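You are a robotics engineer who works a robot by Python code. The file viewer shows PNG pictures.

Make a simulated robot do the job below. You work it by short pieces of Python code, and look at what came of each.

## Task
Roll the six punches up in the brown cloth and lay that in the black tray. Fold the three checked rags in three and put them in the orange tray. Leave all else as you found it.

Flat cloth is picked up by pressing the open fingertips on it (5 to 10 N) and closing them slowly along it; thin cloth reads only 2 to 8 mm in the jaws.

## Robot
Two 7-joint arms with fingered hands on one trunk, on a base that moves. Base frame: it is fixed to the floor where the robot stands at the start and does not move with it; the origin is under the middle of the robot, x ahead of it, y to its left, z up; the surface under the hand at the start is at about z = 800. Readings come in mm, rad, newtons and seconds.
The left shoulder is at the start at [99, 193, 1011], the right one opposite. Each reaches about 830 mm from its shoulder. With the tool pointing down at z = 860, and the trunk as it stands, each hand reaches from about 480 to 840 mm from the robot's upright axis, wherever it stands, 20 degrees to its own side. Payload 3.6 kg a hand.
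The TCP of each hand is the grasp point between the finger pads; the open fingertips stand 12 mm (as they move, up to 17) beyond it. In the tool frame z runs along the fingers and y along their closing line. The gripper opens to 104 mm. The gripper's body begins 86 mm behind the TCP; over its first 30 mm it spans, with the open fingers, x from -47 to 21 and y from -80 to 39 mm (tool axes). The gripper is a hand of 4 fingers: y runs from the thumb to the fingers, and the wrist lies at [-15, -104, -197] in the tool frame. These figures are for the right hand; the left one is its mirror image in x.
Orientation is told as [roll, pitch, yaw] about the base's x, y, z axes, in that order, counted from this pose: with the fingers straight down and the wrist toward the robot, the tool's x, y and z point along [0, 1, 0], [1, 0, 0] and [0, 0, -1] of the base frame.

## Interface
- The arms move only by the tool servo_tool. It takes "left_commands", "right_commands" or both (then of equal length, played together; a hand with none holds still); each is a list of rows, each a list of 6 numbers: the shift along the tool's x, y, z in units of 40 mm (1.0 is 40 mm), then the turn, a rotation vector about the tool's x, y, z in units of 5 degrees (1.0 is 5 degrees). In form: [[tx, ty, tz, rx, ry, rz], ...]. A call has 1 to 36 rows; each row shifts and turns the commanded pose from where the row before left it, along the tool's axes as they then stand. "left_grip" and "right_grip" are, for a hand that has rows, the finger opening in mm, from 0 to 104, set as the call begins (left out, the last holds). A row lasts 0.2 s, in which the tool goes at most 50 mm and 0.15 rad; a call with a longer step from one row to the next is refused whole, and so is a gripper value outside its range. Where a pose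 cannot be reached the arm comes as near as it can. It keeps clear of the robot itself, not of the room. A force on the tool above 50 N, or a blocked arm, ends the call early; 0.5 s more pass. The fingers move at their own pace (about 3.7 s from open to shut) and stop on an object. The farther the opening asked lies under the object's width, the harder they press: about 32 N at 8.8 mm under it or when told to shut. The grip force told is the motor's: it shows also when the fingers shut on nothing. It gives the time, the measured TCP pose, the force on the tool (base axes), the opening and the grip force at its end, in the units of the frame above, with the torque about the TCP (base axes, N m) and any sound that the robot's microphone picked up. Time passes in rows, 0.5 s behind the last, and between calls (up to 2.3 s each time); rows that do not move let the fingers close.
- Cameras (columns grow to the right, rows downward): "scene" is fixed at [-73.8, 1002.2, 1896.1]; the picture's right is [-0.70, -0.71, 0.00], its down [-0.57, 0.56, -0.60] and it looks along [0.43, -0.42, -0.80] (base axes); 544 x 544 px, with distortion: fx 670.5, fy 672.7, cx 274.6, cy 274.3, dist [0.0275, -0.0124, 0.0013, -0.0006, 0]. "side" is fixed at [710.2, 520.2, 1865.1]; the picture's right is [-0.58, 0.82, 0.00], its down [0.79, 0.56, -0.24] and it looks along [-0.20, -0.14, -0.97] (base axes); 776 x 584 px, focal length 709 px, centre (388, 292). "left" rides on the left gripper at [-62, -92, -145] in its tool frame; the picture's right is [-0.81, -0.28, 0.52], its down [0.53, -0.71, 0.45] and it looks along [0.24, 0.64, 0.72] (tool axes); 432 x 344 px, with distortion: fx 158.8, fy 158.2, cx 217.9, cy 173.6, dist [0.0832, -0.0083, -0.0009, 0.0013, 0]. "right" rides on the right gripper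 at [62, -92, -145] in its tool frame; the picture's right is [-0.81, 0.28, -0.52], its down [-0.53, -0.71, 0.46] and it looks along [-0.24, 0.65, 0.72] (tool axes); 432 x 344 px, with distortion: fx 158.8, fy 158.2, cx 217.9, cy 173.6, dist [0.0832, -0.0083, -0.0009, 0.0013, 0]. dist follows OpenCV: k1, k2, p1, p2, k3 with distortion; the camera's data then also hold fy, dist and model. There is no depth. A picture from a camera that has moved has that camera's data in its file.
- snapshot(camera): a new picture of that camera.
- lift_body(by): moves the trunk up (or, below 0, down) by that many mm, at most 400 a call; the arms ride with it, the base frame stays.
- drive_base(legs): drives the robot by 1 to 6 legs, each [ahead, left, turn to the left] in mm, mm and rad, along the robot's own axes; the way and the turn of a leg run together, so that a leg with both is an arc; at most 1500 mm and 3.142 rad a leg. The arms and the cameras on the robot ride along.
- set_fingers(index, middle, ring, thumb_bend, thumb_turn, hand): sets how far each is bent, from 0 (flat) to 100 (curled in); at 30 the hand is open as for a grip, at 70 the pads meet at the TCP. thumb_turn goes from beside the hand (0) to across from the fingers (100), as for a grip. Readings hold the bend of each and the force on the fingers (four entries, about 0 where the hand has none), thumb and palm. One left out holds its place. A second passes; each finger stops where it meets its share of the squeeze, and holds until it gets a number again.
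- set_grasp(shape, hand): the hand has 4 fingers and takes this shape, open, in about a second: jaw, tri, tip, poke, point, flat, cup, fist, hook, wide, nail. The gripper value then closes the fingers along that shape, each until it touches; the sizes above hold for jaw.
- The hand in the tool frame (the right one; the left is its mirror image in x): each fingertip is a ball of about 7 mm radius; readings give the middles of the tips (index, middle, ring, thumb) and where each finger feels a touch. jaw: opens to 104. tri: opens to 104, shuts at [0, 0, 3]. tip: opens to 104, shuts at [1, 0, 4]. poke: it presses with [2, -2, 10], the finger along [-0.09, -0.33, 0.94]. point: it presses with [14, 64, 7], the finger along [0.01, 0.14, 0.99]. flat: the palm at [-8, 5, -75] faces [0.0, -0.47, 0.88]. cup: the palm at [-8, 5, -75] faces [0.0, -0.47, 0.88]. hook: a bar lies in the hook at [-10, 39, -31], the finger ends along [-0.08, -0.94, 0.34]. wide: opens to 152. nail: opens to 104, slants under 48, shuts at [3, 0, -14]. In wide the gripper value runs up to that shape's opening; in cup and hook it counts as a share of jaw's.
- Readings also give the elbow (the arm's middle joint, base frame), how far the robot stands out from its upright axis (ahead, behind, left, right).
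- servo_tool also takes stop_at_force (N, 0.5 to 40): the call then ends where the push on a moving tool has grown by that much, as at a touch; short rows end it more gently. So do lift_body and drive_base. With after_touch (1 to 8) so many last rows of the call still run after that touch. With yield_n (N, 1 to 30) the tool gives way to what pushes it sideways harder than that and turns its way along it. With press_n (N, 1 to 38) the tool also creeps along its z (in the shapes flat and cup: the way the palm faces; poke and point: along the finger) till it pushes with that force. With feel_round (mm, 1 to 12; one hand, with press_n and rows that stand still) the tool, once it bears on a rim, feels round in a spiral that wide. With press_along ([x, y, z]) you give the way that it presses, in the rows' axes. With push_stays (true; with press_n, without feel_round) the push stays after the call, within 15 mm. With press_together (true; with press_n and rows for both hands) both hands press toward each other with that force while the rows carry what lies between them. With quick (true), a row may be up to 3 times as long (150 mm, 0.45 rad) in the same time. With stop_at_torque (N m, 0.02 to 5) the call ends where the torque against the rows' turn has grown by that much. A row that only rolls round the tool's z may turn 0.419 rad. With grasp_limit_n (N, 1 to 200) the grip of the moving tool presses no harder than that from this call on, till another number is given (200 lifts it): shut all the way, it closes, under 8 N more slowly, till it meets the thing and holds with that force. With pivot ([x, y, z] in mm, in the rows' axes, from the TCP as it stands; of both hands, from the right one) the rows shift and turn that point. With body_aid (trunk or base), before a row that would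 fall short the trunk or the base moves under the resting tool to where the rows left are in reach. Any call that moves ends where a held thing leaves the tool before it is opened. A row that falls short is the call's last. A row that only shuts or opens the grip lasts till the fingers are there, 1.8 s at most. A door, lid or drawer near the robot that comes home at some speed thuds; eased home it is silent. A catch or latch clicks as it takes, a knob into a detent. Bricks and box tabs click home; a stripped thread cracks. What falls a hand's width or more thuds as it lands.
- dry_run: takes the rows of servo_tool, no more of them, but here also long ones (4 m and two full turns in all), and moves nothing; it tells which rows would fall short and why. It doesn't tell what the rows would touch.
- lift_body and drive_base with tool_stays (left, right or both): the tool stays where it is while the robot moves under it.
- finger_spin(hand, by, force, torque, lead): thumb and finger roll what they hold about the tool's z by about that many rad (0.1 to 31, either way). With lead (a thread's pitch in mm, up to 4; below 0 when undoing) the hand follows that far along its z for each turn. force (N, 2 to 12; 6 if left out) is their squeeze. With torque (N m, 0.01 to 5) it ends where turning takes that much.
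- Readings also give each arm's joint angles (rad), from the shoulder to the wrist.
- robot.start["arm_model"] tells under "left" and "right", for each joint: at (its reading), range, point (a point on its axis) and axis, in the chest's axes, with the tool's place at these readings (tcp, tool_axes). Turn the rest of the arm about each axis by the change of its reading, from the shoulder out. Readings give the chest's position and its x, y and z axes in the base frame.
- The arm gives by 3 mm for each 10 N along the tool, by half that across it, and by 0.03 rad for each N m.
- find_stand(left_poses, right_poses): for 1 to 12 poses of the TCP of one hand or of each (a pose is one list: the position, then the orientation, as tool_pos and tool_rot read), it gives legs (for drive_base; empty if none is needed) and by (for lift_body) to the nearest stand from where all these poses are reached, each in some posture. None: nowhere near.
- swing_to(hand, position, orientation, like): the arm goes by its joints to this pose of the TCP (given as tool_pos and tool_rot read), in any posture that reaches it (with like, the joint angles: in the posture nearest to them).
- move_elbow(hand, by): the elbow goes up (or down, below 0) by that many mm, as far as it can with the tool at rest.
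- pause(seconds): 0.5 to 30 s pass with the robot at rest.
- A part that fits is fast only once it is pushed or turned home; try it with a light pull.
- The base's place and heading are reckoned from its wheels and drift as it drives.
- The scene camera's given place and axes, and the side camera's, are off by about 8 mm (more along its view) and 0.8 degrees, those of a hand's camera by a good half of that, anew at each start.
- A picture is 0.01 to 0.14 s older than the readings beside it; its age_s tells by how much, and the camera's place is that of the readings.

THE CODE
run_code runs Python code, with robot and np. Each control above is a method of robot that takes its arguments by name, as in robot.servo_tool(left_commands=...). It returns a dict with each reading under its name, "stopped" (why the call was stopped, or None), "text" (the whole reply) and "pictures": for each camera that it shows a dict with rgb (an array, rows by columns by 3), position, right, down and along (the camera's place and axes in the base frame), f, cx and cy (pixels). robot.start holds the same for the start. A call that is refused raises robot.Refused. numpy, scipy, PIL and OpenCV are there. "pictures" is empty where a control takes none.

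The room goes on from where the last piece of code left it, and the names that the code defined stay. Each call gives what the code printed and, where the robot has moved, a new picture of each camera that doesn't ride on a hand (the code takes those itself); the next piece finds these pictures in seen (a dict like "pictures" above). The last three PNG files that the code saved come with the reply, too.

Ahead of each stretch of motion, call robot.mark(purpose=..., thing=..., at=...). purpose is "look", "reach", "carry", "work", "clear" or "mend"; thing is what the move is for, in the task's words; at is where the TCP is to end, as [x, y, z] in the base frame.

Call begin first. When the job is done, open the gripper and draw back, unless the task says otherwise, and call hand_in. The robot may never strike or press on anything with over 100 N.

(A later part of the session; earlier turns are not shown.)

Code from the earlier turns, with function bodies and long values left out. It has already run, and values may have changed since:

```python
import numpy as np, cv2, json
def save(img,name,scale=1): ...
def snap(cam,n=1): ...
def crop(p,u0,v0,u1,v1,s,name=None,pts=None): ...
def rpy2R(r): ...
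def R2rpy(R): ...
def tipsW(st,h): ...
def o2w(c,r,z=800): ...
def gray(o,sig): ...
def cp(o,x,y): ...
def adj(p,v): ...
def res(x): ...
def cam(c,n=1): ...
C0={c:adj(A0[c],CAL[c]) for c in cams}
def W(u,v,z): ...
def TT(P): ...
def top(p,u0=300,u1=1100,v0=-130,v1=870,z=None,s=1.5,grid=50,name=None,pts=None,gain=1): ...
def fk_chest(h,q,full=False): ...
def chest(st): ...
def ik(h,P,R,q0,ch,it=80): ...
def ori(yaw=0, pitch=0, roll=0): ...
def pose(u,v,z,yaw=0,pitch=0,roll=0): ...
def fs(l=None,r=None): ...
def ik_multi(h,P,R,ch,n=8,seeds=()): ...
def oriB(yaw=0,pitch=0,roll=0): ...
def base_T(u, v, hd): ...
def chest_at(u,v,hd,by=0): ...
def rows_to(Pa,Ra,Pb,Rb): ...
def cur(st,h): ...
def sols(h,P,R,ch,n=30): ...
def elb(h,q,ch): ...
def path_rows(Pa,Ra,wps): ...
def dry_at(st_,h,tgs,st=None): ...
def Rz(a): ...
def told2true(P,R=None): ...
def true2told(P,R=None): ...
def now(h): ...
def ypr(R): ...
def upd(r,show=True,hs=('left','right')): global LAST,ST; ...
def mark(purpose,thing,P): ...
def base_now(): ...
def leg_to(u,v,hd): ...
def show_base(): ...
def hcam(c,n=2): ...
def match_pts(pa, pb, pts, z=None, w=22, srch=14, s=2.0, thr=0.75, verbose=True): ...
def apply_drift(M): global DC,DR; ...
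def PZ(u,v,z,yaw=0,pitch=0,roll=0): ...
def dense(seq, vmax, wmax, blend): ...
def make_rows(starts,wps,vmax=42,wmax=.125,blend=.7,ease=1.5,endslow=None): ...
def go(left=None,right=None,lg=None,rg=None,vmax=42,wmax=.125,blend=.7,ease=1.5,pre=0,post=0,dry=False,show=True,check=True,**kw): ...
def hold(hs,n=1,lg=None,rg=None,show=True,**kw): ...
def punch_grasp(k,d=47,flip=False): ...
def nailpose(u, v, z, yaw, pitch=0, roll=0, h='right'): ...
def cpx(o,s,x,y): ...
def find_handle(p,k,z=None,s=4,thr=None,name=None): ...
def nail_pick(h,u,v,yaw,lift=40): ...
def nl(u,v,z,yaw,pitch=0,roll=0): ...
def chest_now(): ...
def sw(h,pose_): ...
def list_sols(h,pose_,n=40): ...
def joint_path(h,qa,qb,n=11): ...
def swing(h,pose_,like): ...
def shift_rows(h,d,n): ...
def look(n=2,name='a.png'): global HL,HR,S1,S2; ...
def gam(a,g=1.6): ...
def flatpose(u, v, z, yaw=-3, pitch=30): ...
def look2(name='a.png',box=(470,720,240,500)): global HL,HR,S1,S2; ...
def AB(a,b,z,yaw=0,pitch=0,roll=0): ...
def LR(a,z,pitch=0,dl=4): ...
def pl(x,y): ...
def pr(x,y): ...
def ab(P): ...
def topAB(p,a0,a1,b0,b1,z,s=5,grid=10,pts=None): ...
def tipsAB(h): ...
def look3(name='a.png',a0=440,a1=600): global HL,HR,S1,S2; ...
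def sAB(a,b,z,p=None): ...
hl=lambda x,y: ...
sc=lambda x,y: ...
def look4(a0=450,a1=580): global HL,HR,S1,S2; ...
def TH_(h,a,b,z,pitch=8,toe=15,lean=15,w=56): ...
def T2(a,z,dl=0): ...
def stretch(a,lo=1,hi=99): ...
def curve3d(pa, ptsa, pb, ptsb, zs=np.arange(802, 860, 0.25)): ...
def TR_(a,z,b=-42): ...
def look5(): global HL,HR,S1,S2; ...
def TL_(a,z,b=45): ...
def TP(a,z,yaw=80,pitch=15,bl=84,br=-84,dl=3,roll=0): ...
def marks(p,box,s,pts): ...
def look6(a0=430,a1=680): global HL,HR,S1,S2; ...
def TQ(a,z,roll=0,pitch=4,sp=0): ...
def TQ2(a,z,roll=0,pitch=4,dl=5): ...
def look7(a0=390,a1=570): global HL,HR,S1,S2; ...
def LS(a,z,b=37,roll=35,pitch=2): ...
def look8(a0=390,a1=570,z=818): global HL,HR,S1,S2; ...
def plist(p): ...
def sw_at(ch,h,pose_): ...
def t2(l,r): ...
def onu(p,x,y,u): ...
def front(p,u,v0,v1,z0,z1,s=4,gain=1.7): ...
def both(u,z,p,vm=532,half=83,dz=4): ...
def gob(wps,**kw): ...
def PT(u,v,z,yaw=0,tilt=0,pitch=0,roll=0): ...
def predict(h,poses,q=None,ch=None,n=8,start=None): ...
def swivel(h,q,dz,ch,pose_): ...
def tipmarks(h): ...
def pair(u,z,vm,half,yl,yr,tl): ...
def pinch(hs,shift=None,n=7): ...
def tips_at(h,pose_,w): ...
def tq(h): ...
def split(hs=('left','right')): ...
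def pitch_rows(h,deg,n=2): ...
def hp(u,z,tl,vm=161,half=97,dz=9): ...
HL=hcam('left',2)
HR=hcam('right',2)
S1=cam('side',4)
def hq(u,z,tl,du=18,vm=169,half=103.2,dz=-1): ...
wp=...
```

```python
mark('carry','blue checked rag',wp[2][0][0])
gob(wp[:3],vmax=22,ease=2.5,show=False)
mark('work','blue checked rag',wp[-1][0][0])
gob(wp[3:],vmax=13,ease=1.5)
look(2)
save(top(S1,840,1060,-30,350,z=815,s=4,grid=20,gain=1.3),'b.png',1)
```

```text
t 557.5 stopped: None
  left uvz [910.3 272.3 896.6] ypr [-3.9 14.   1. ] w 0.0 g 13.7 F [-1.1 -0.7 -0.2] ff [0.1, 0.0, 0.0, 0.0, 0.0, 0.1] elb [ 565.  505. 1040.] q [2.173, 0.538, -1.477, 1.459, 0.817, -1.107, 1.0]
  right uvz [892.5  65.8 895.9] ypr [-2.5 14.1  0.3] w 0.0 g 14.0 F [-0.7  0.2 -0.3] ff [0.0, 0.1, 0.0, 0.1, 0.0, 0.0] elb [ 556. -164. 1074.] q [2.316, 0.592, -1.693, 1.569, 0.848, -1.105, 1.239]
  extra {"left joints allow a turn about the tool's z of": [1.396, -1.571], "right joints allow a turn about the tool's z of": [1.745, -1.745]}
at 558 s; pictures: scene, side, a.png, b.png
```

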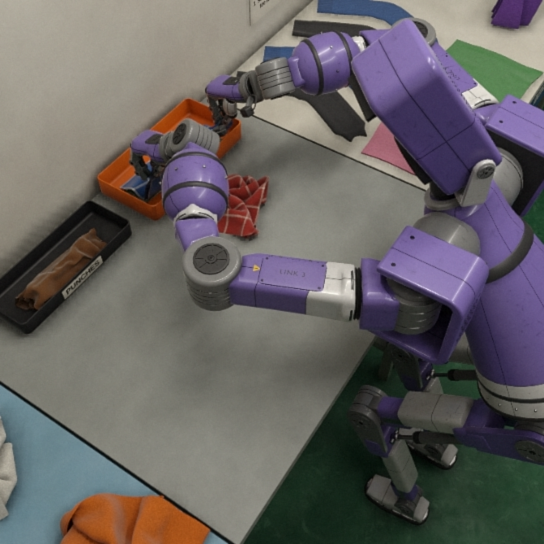

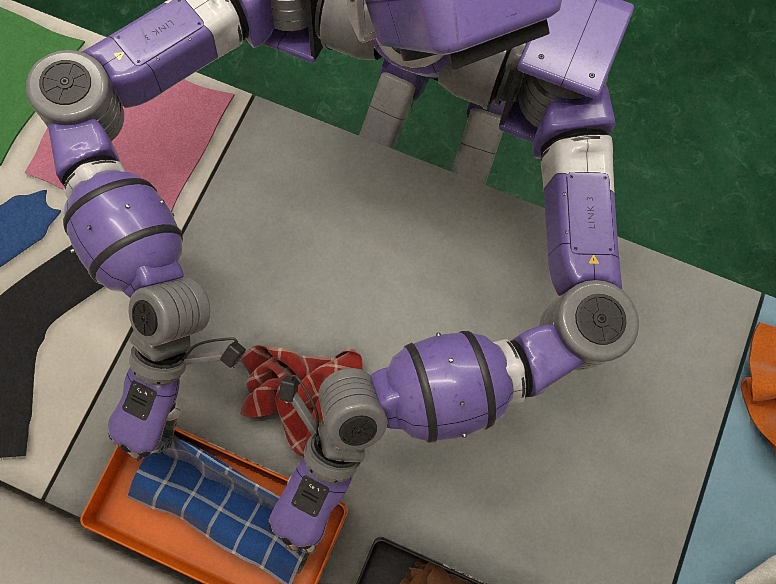

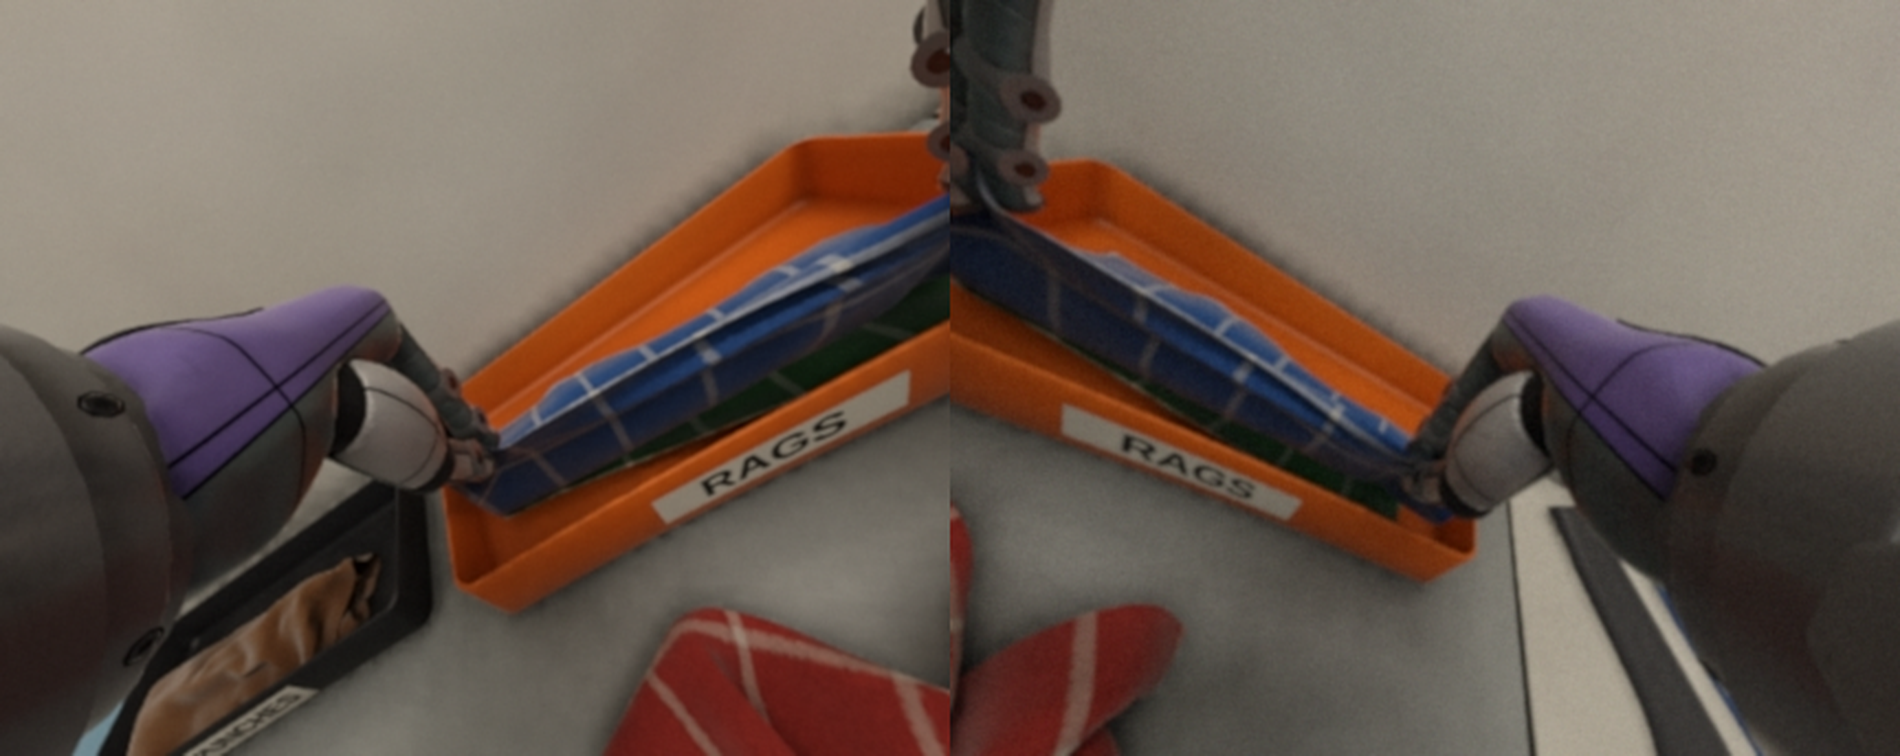

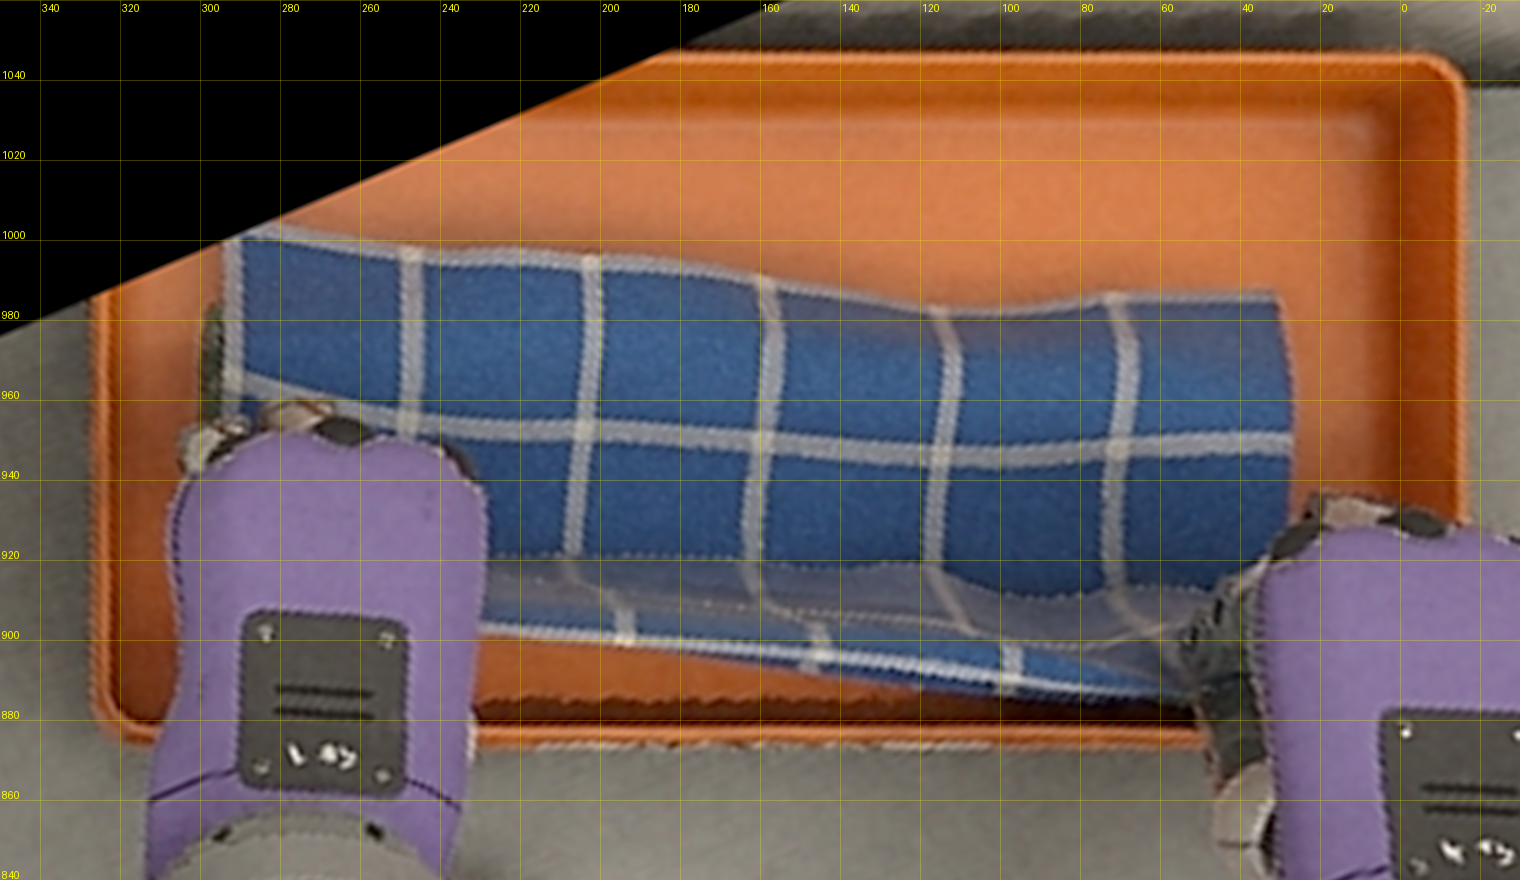

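```python
wp=[hq(929,891,14,14),hq(950,880,14,11),hq(968,861,13,9),hq(979,843,12,8),hq(982,834,12,7)]
mark('work','blue checked rag',wp[-1][0][0])
gob(wp,vmax=13,ease=1.5,post=1)
look(2)
save(top(S1,840,1060,-30,350,z=822,s=4,grid=20,gain=1.3),'b.png',1)
```

```text
t 560.1 stopped: None
  left uvz [981.8 272.7 834.5] ypr [-1.4 12.3  0.3] w 0.0 g 13.9 F [-1.3 -0.8  0.3] ff [0.0, 0.1, 0.1, 0.0, 0.0, 0.0] elb [ 588.  435. 1015.] q [2.091, 0.3, -1.496, 0.927, 0.869, -0.88, 0.827]
  right uvz [974.8  66.8 832.6] ypr [-0.7 12.1  0.2] w 0.0 g 14.0 F [-0.7  0.1  0.3] ff [0.0, 0.0, 0.0, 0.0, 0.0, 0.0] elb [ 585.  -95. 1035.] q [2.176, 0.353, -1.693, 0.998, 0.96, -0.833, 0.955]
  extra {"left joints allow a turn about the tool's z of": [0.698, -0.698], "right joints allow a turn about the tool's z of": [0.873, -0.524]}
at 563 s; pictures: scene, side, a.png, b.png
```

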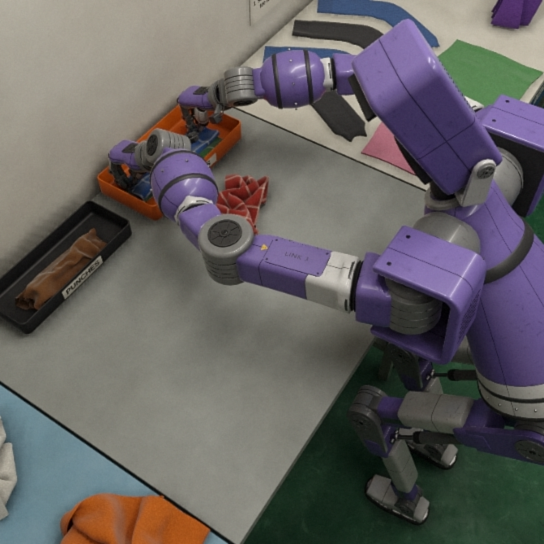

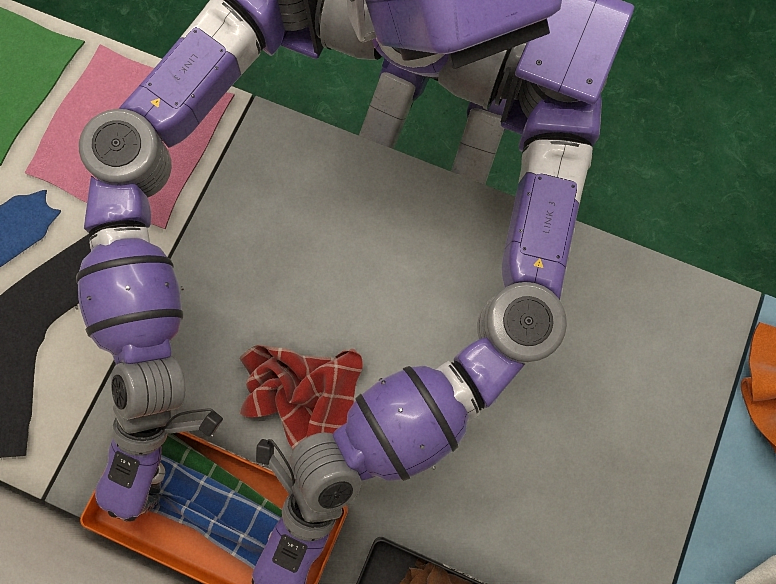

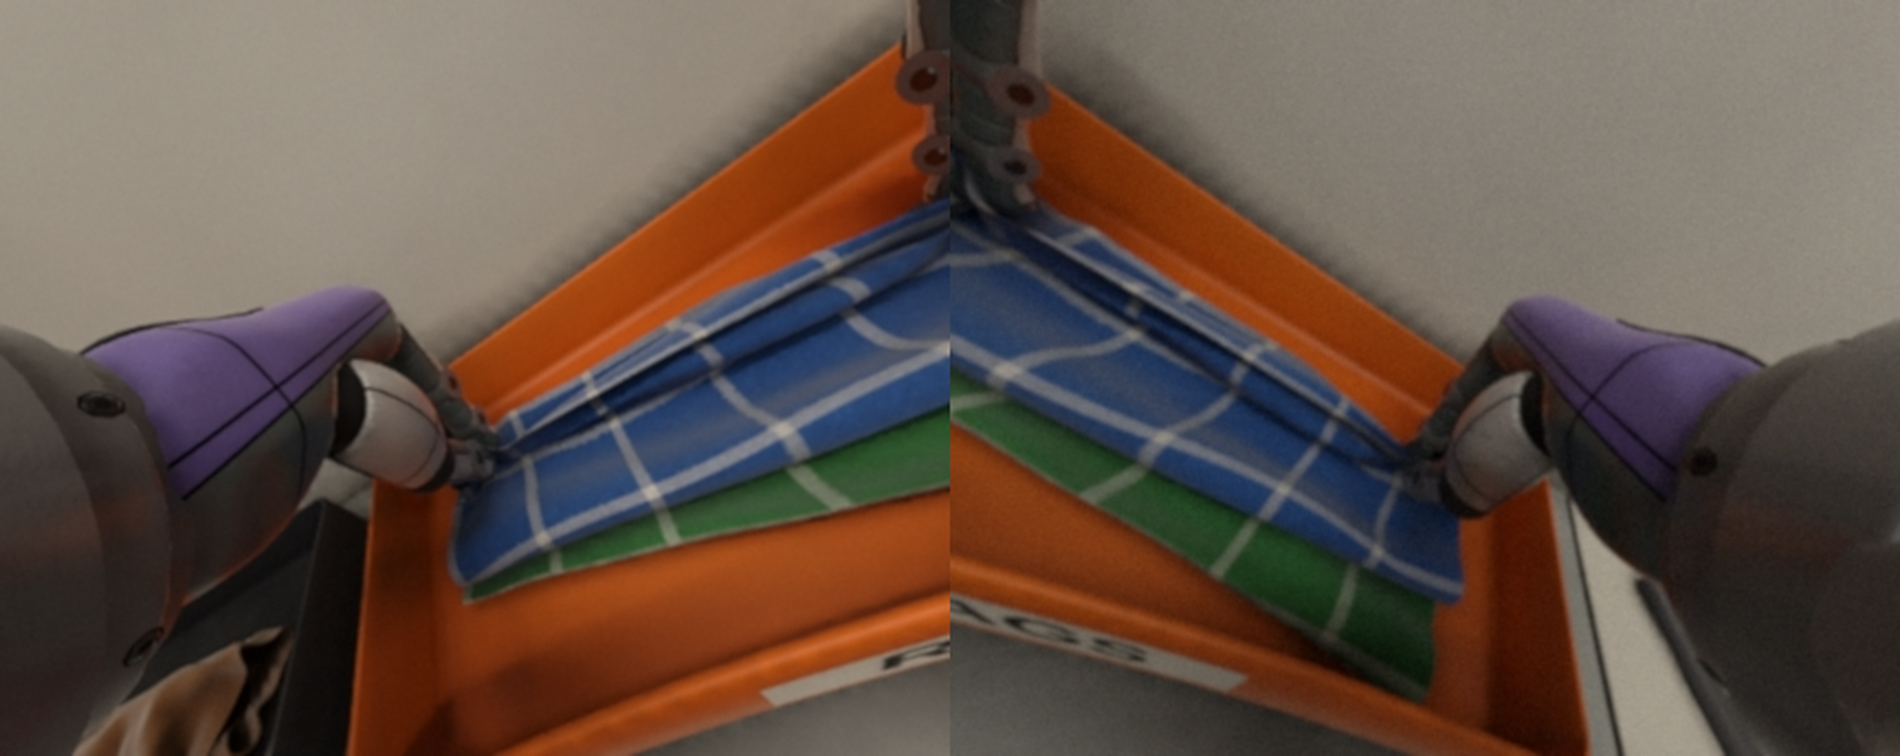

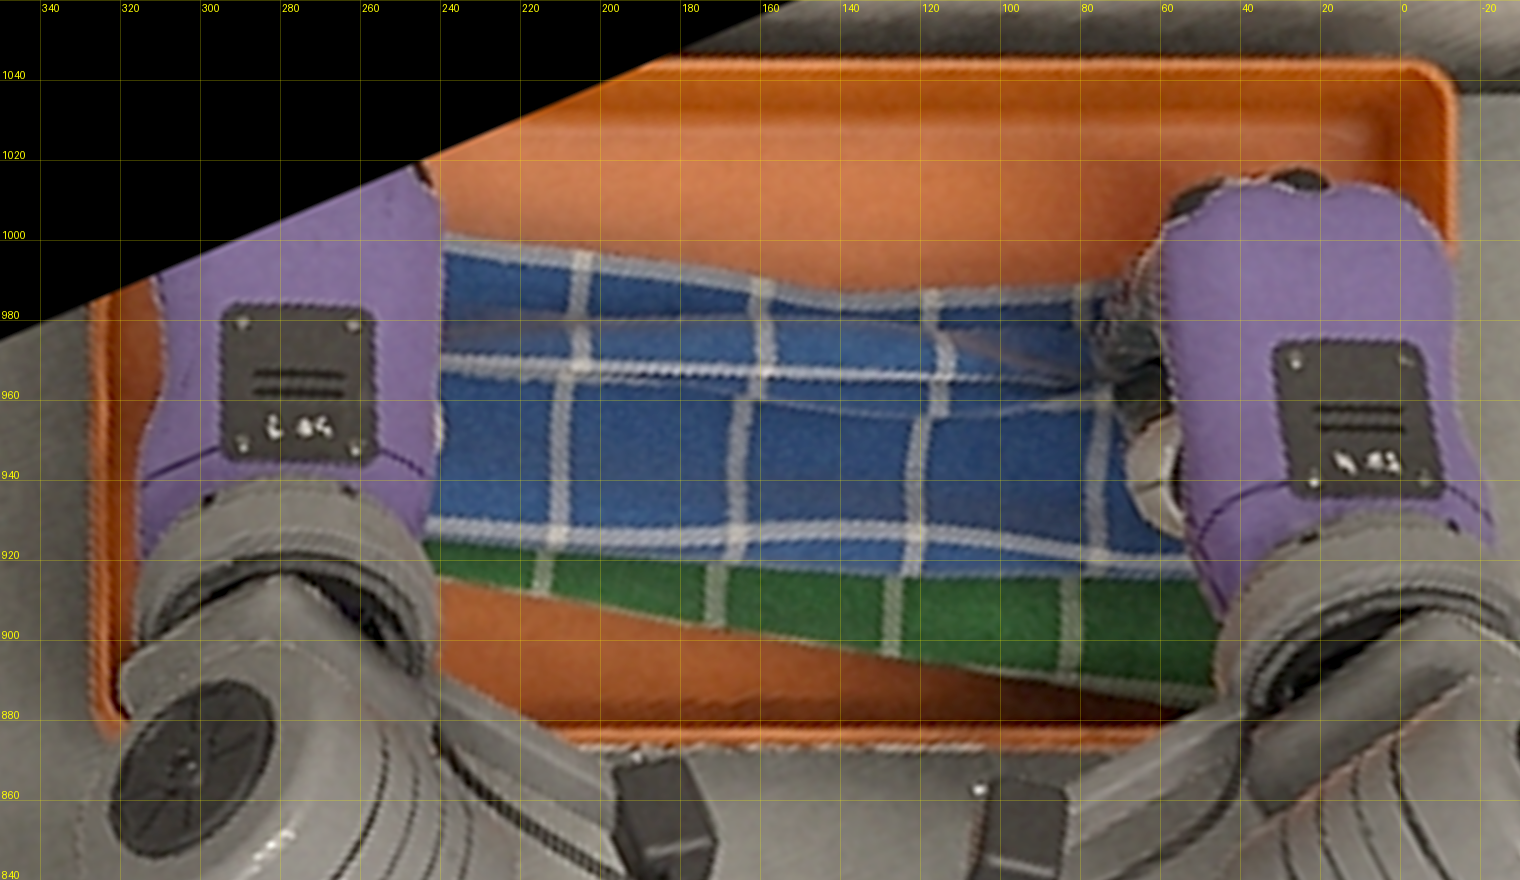

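```python
wp=[hq(986,836,15,6),hq(996,840,20,5),hq(1000,850,23,5),hq(995,880,22,5)]
mark('clear','blue checked rag',wp[-1][0][0])
gob(wp,lg=20,rg=20,vmax=9,ease=1.5,pre=3)
look(2)
save(top(S1,840,1060,-30,350,z=822,s=4,grid=20,gain=1.3),'b.png',1)
```

```text
t 567.0 stopped: None
  left uvz [995.2 272.  879.5] ypr [-1.  21.7  0.5] w 21.4 g 0.1 F [-1.4 -0.3 -0.3] ff [0.0, 0.1, 0.0, 0.1, 0.0, 0.0] elb [ 585.  449. 1022.] q [2.114, 0.347, -1.482, 1.042, 0.681, -0.855, 0.977]
  right uvz [989.7  65.3 879.9] ypr [-0.5 21.9  0.1] w 19.5 g 0.0 F [-1.  -0.2 -0.3] ff [0.0, 0.0, 0.0, 0.0, 0.0, 0.1] elb [ 580. -110. 1050.] q [2.225, 0.401, -1.71, 1.105, 0.766, -0.794, 1.127]
  extra {"left joints allow a turn about the tool's z of": [0.524, -0.873], "right joints allow a turn about the tool's z of": [1.047, -0.349]}
at 567 s; pictures: scene, side, a.png, b.png
```

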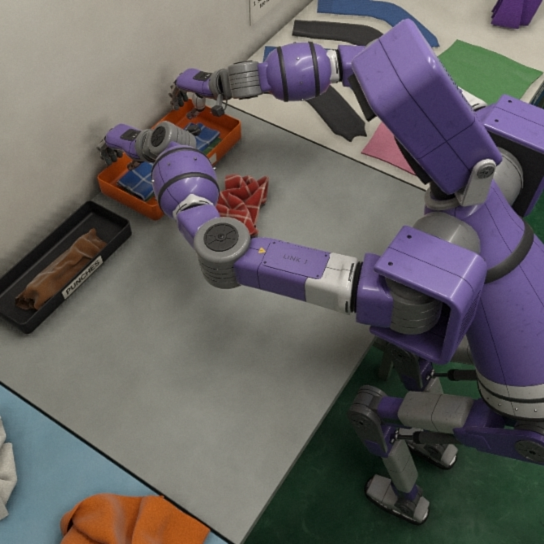

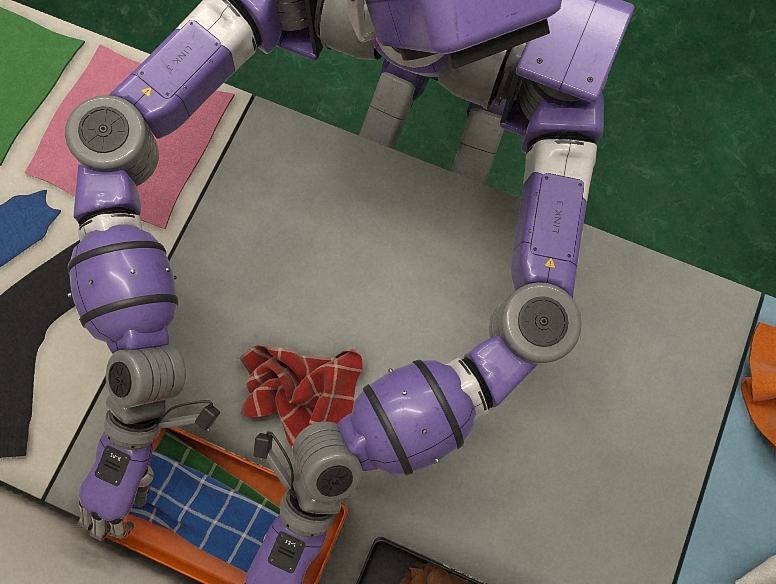

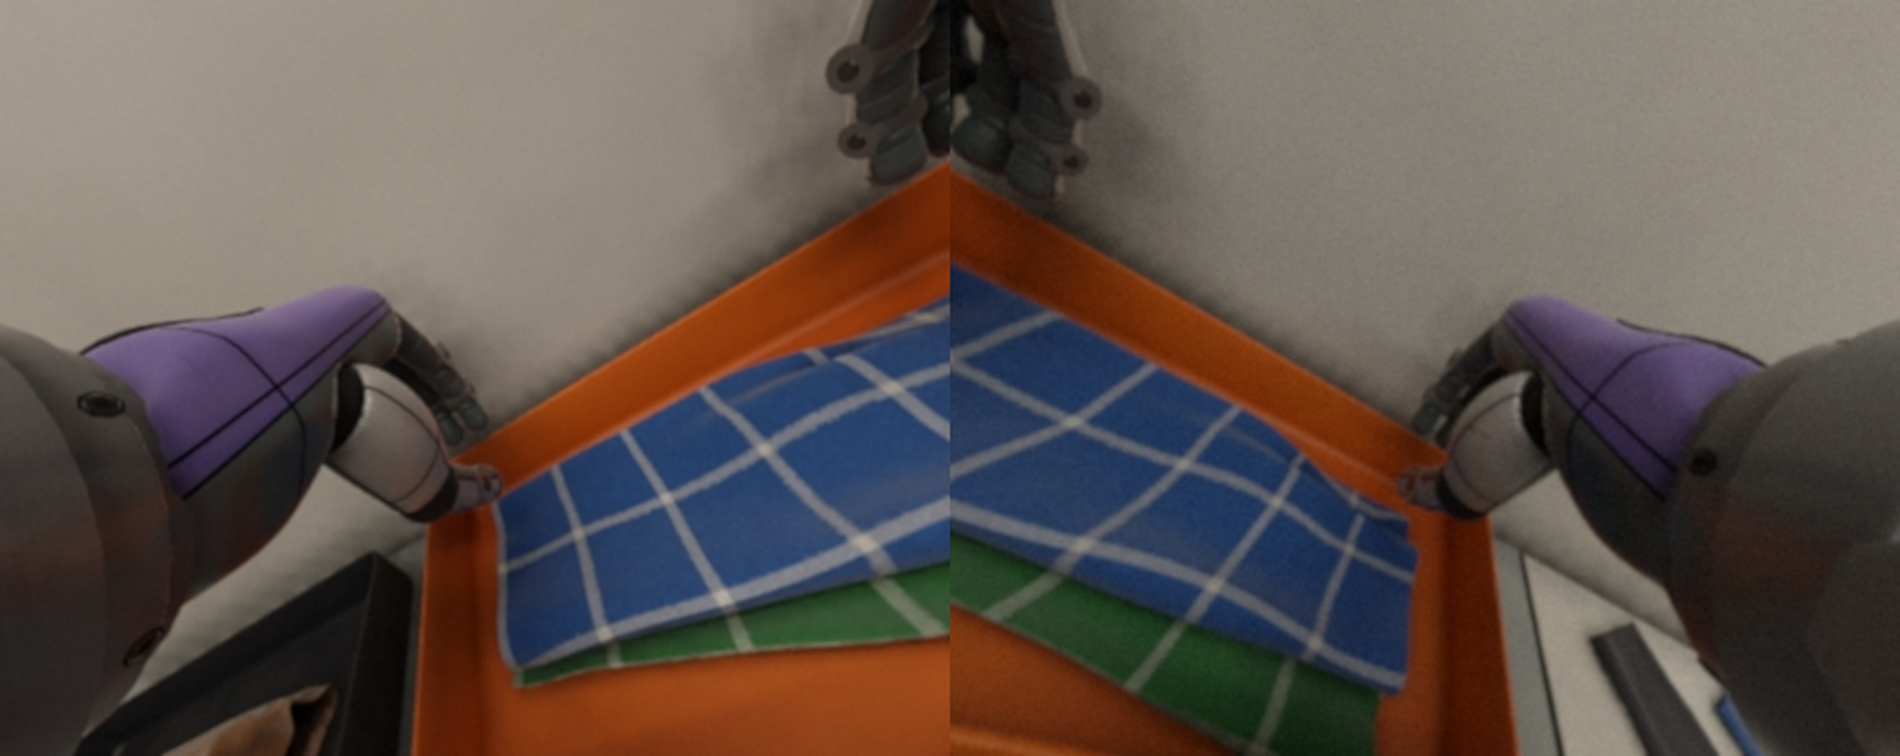

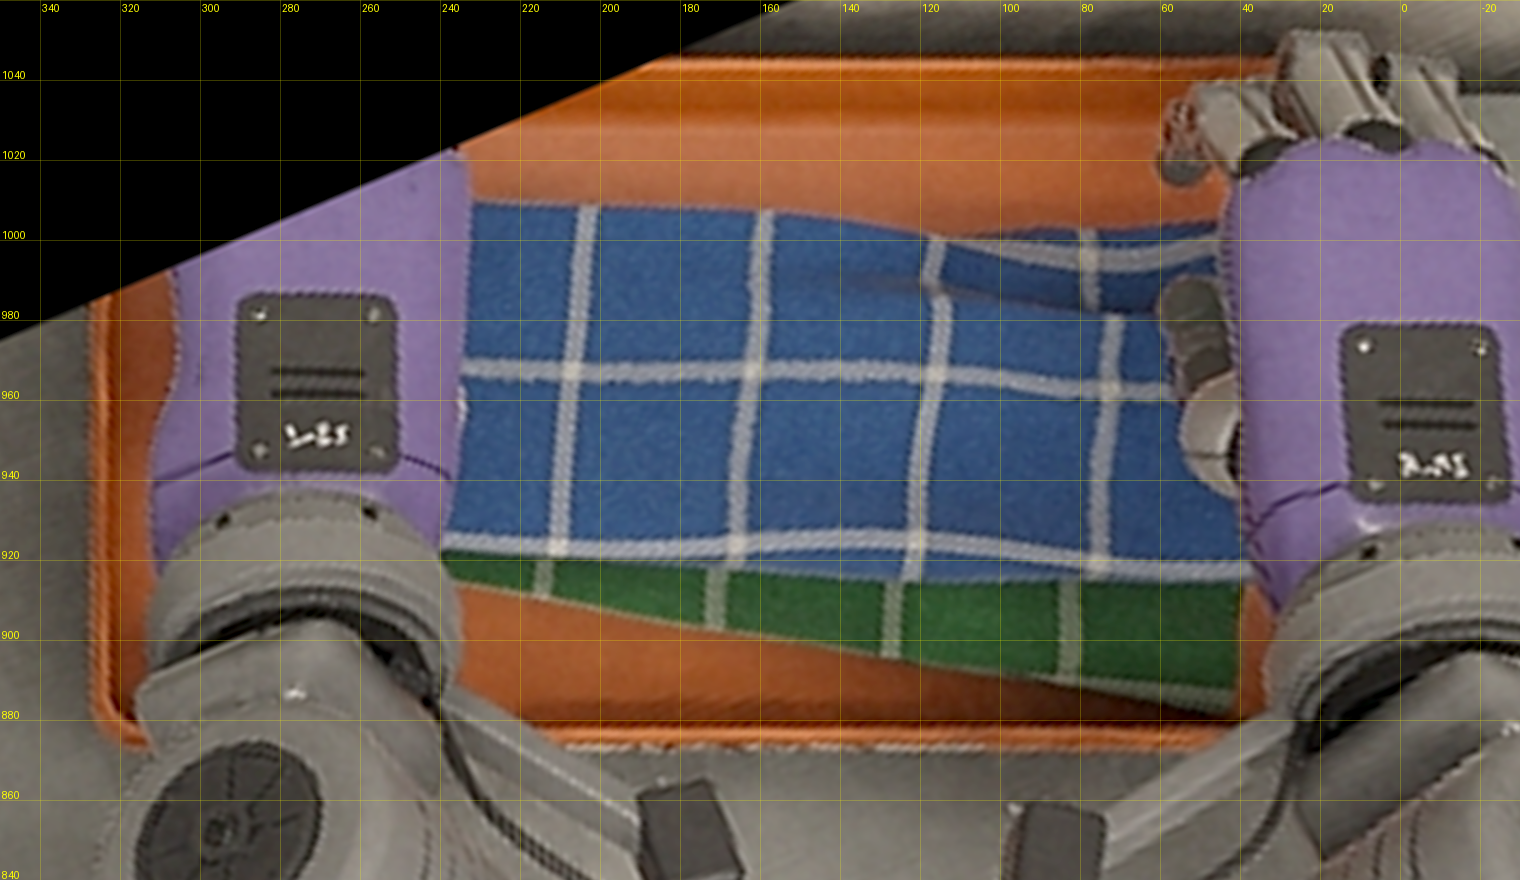

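```python
S1=cam('side',8);S2=cam('scene',8)
save(top(S1,640,860,60,330,z=815,s=6.5,grid=20,gain=1.6),'a.png',1)
save(top(C0['side'],640,860,60,330,z=815,s=6.5,grid=0,gain=1.6),'b.png',1)
print(C0.keys())
save(np.hstack([gam(crop(C0['scene'],175,160,290,255,8),1.6),gam(crop(S2,175,160,290,255,8),1.6)]),'c.png',1)
```

```text
dict_keys(['side', 'scene', 'left', 'right'])
at 567 s; pictures: a.png, b.png, c.png
```

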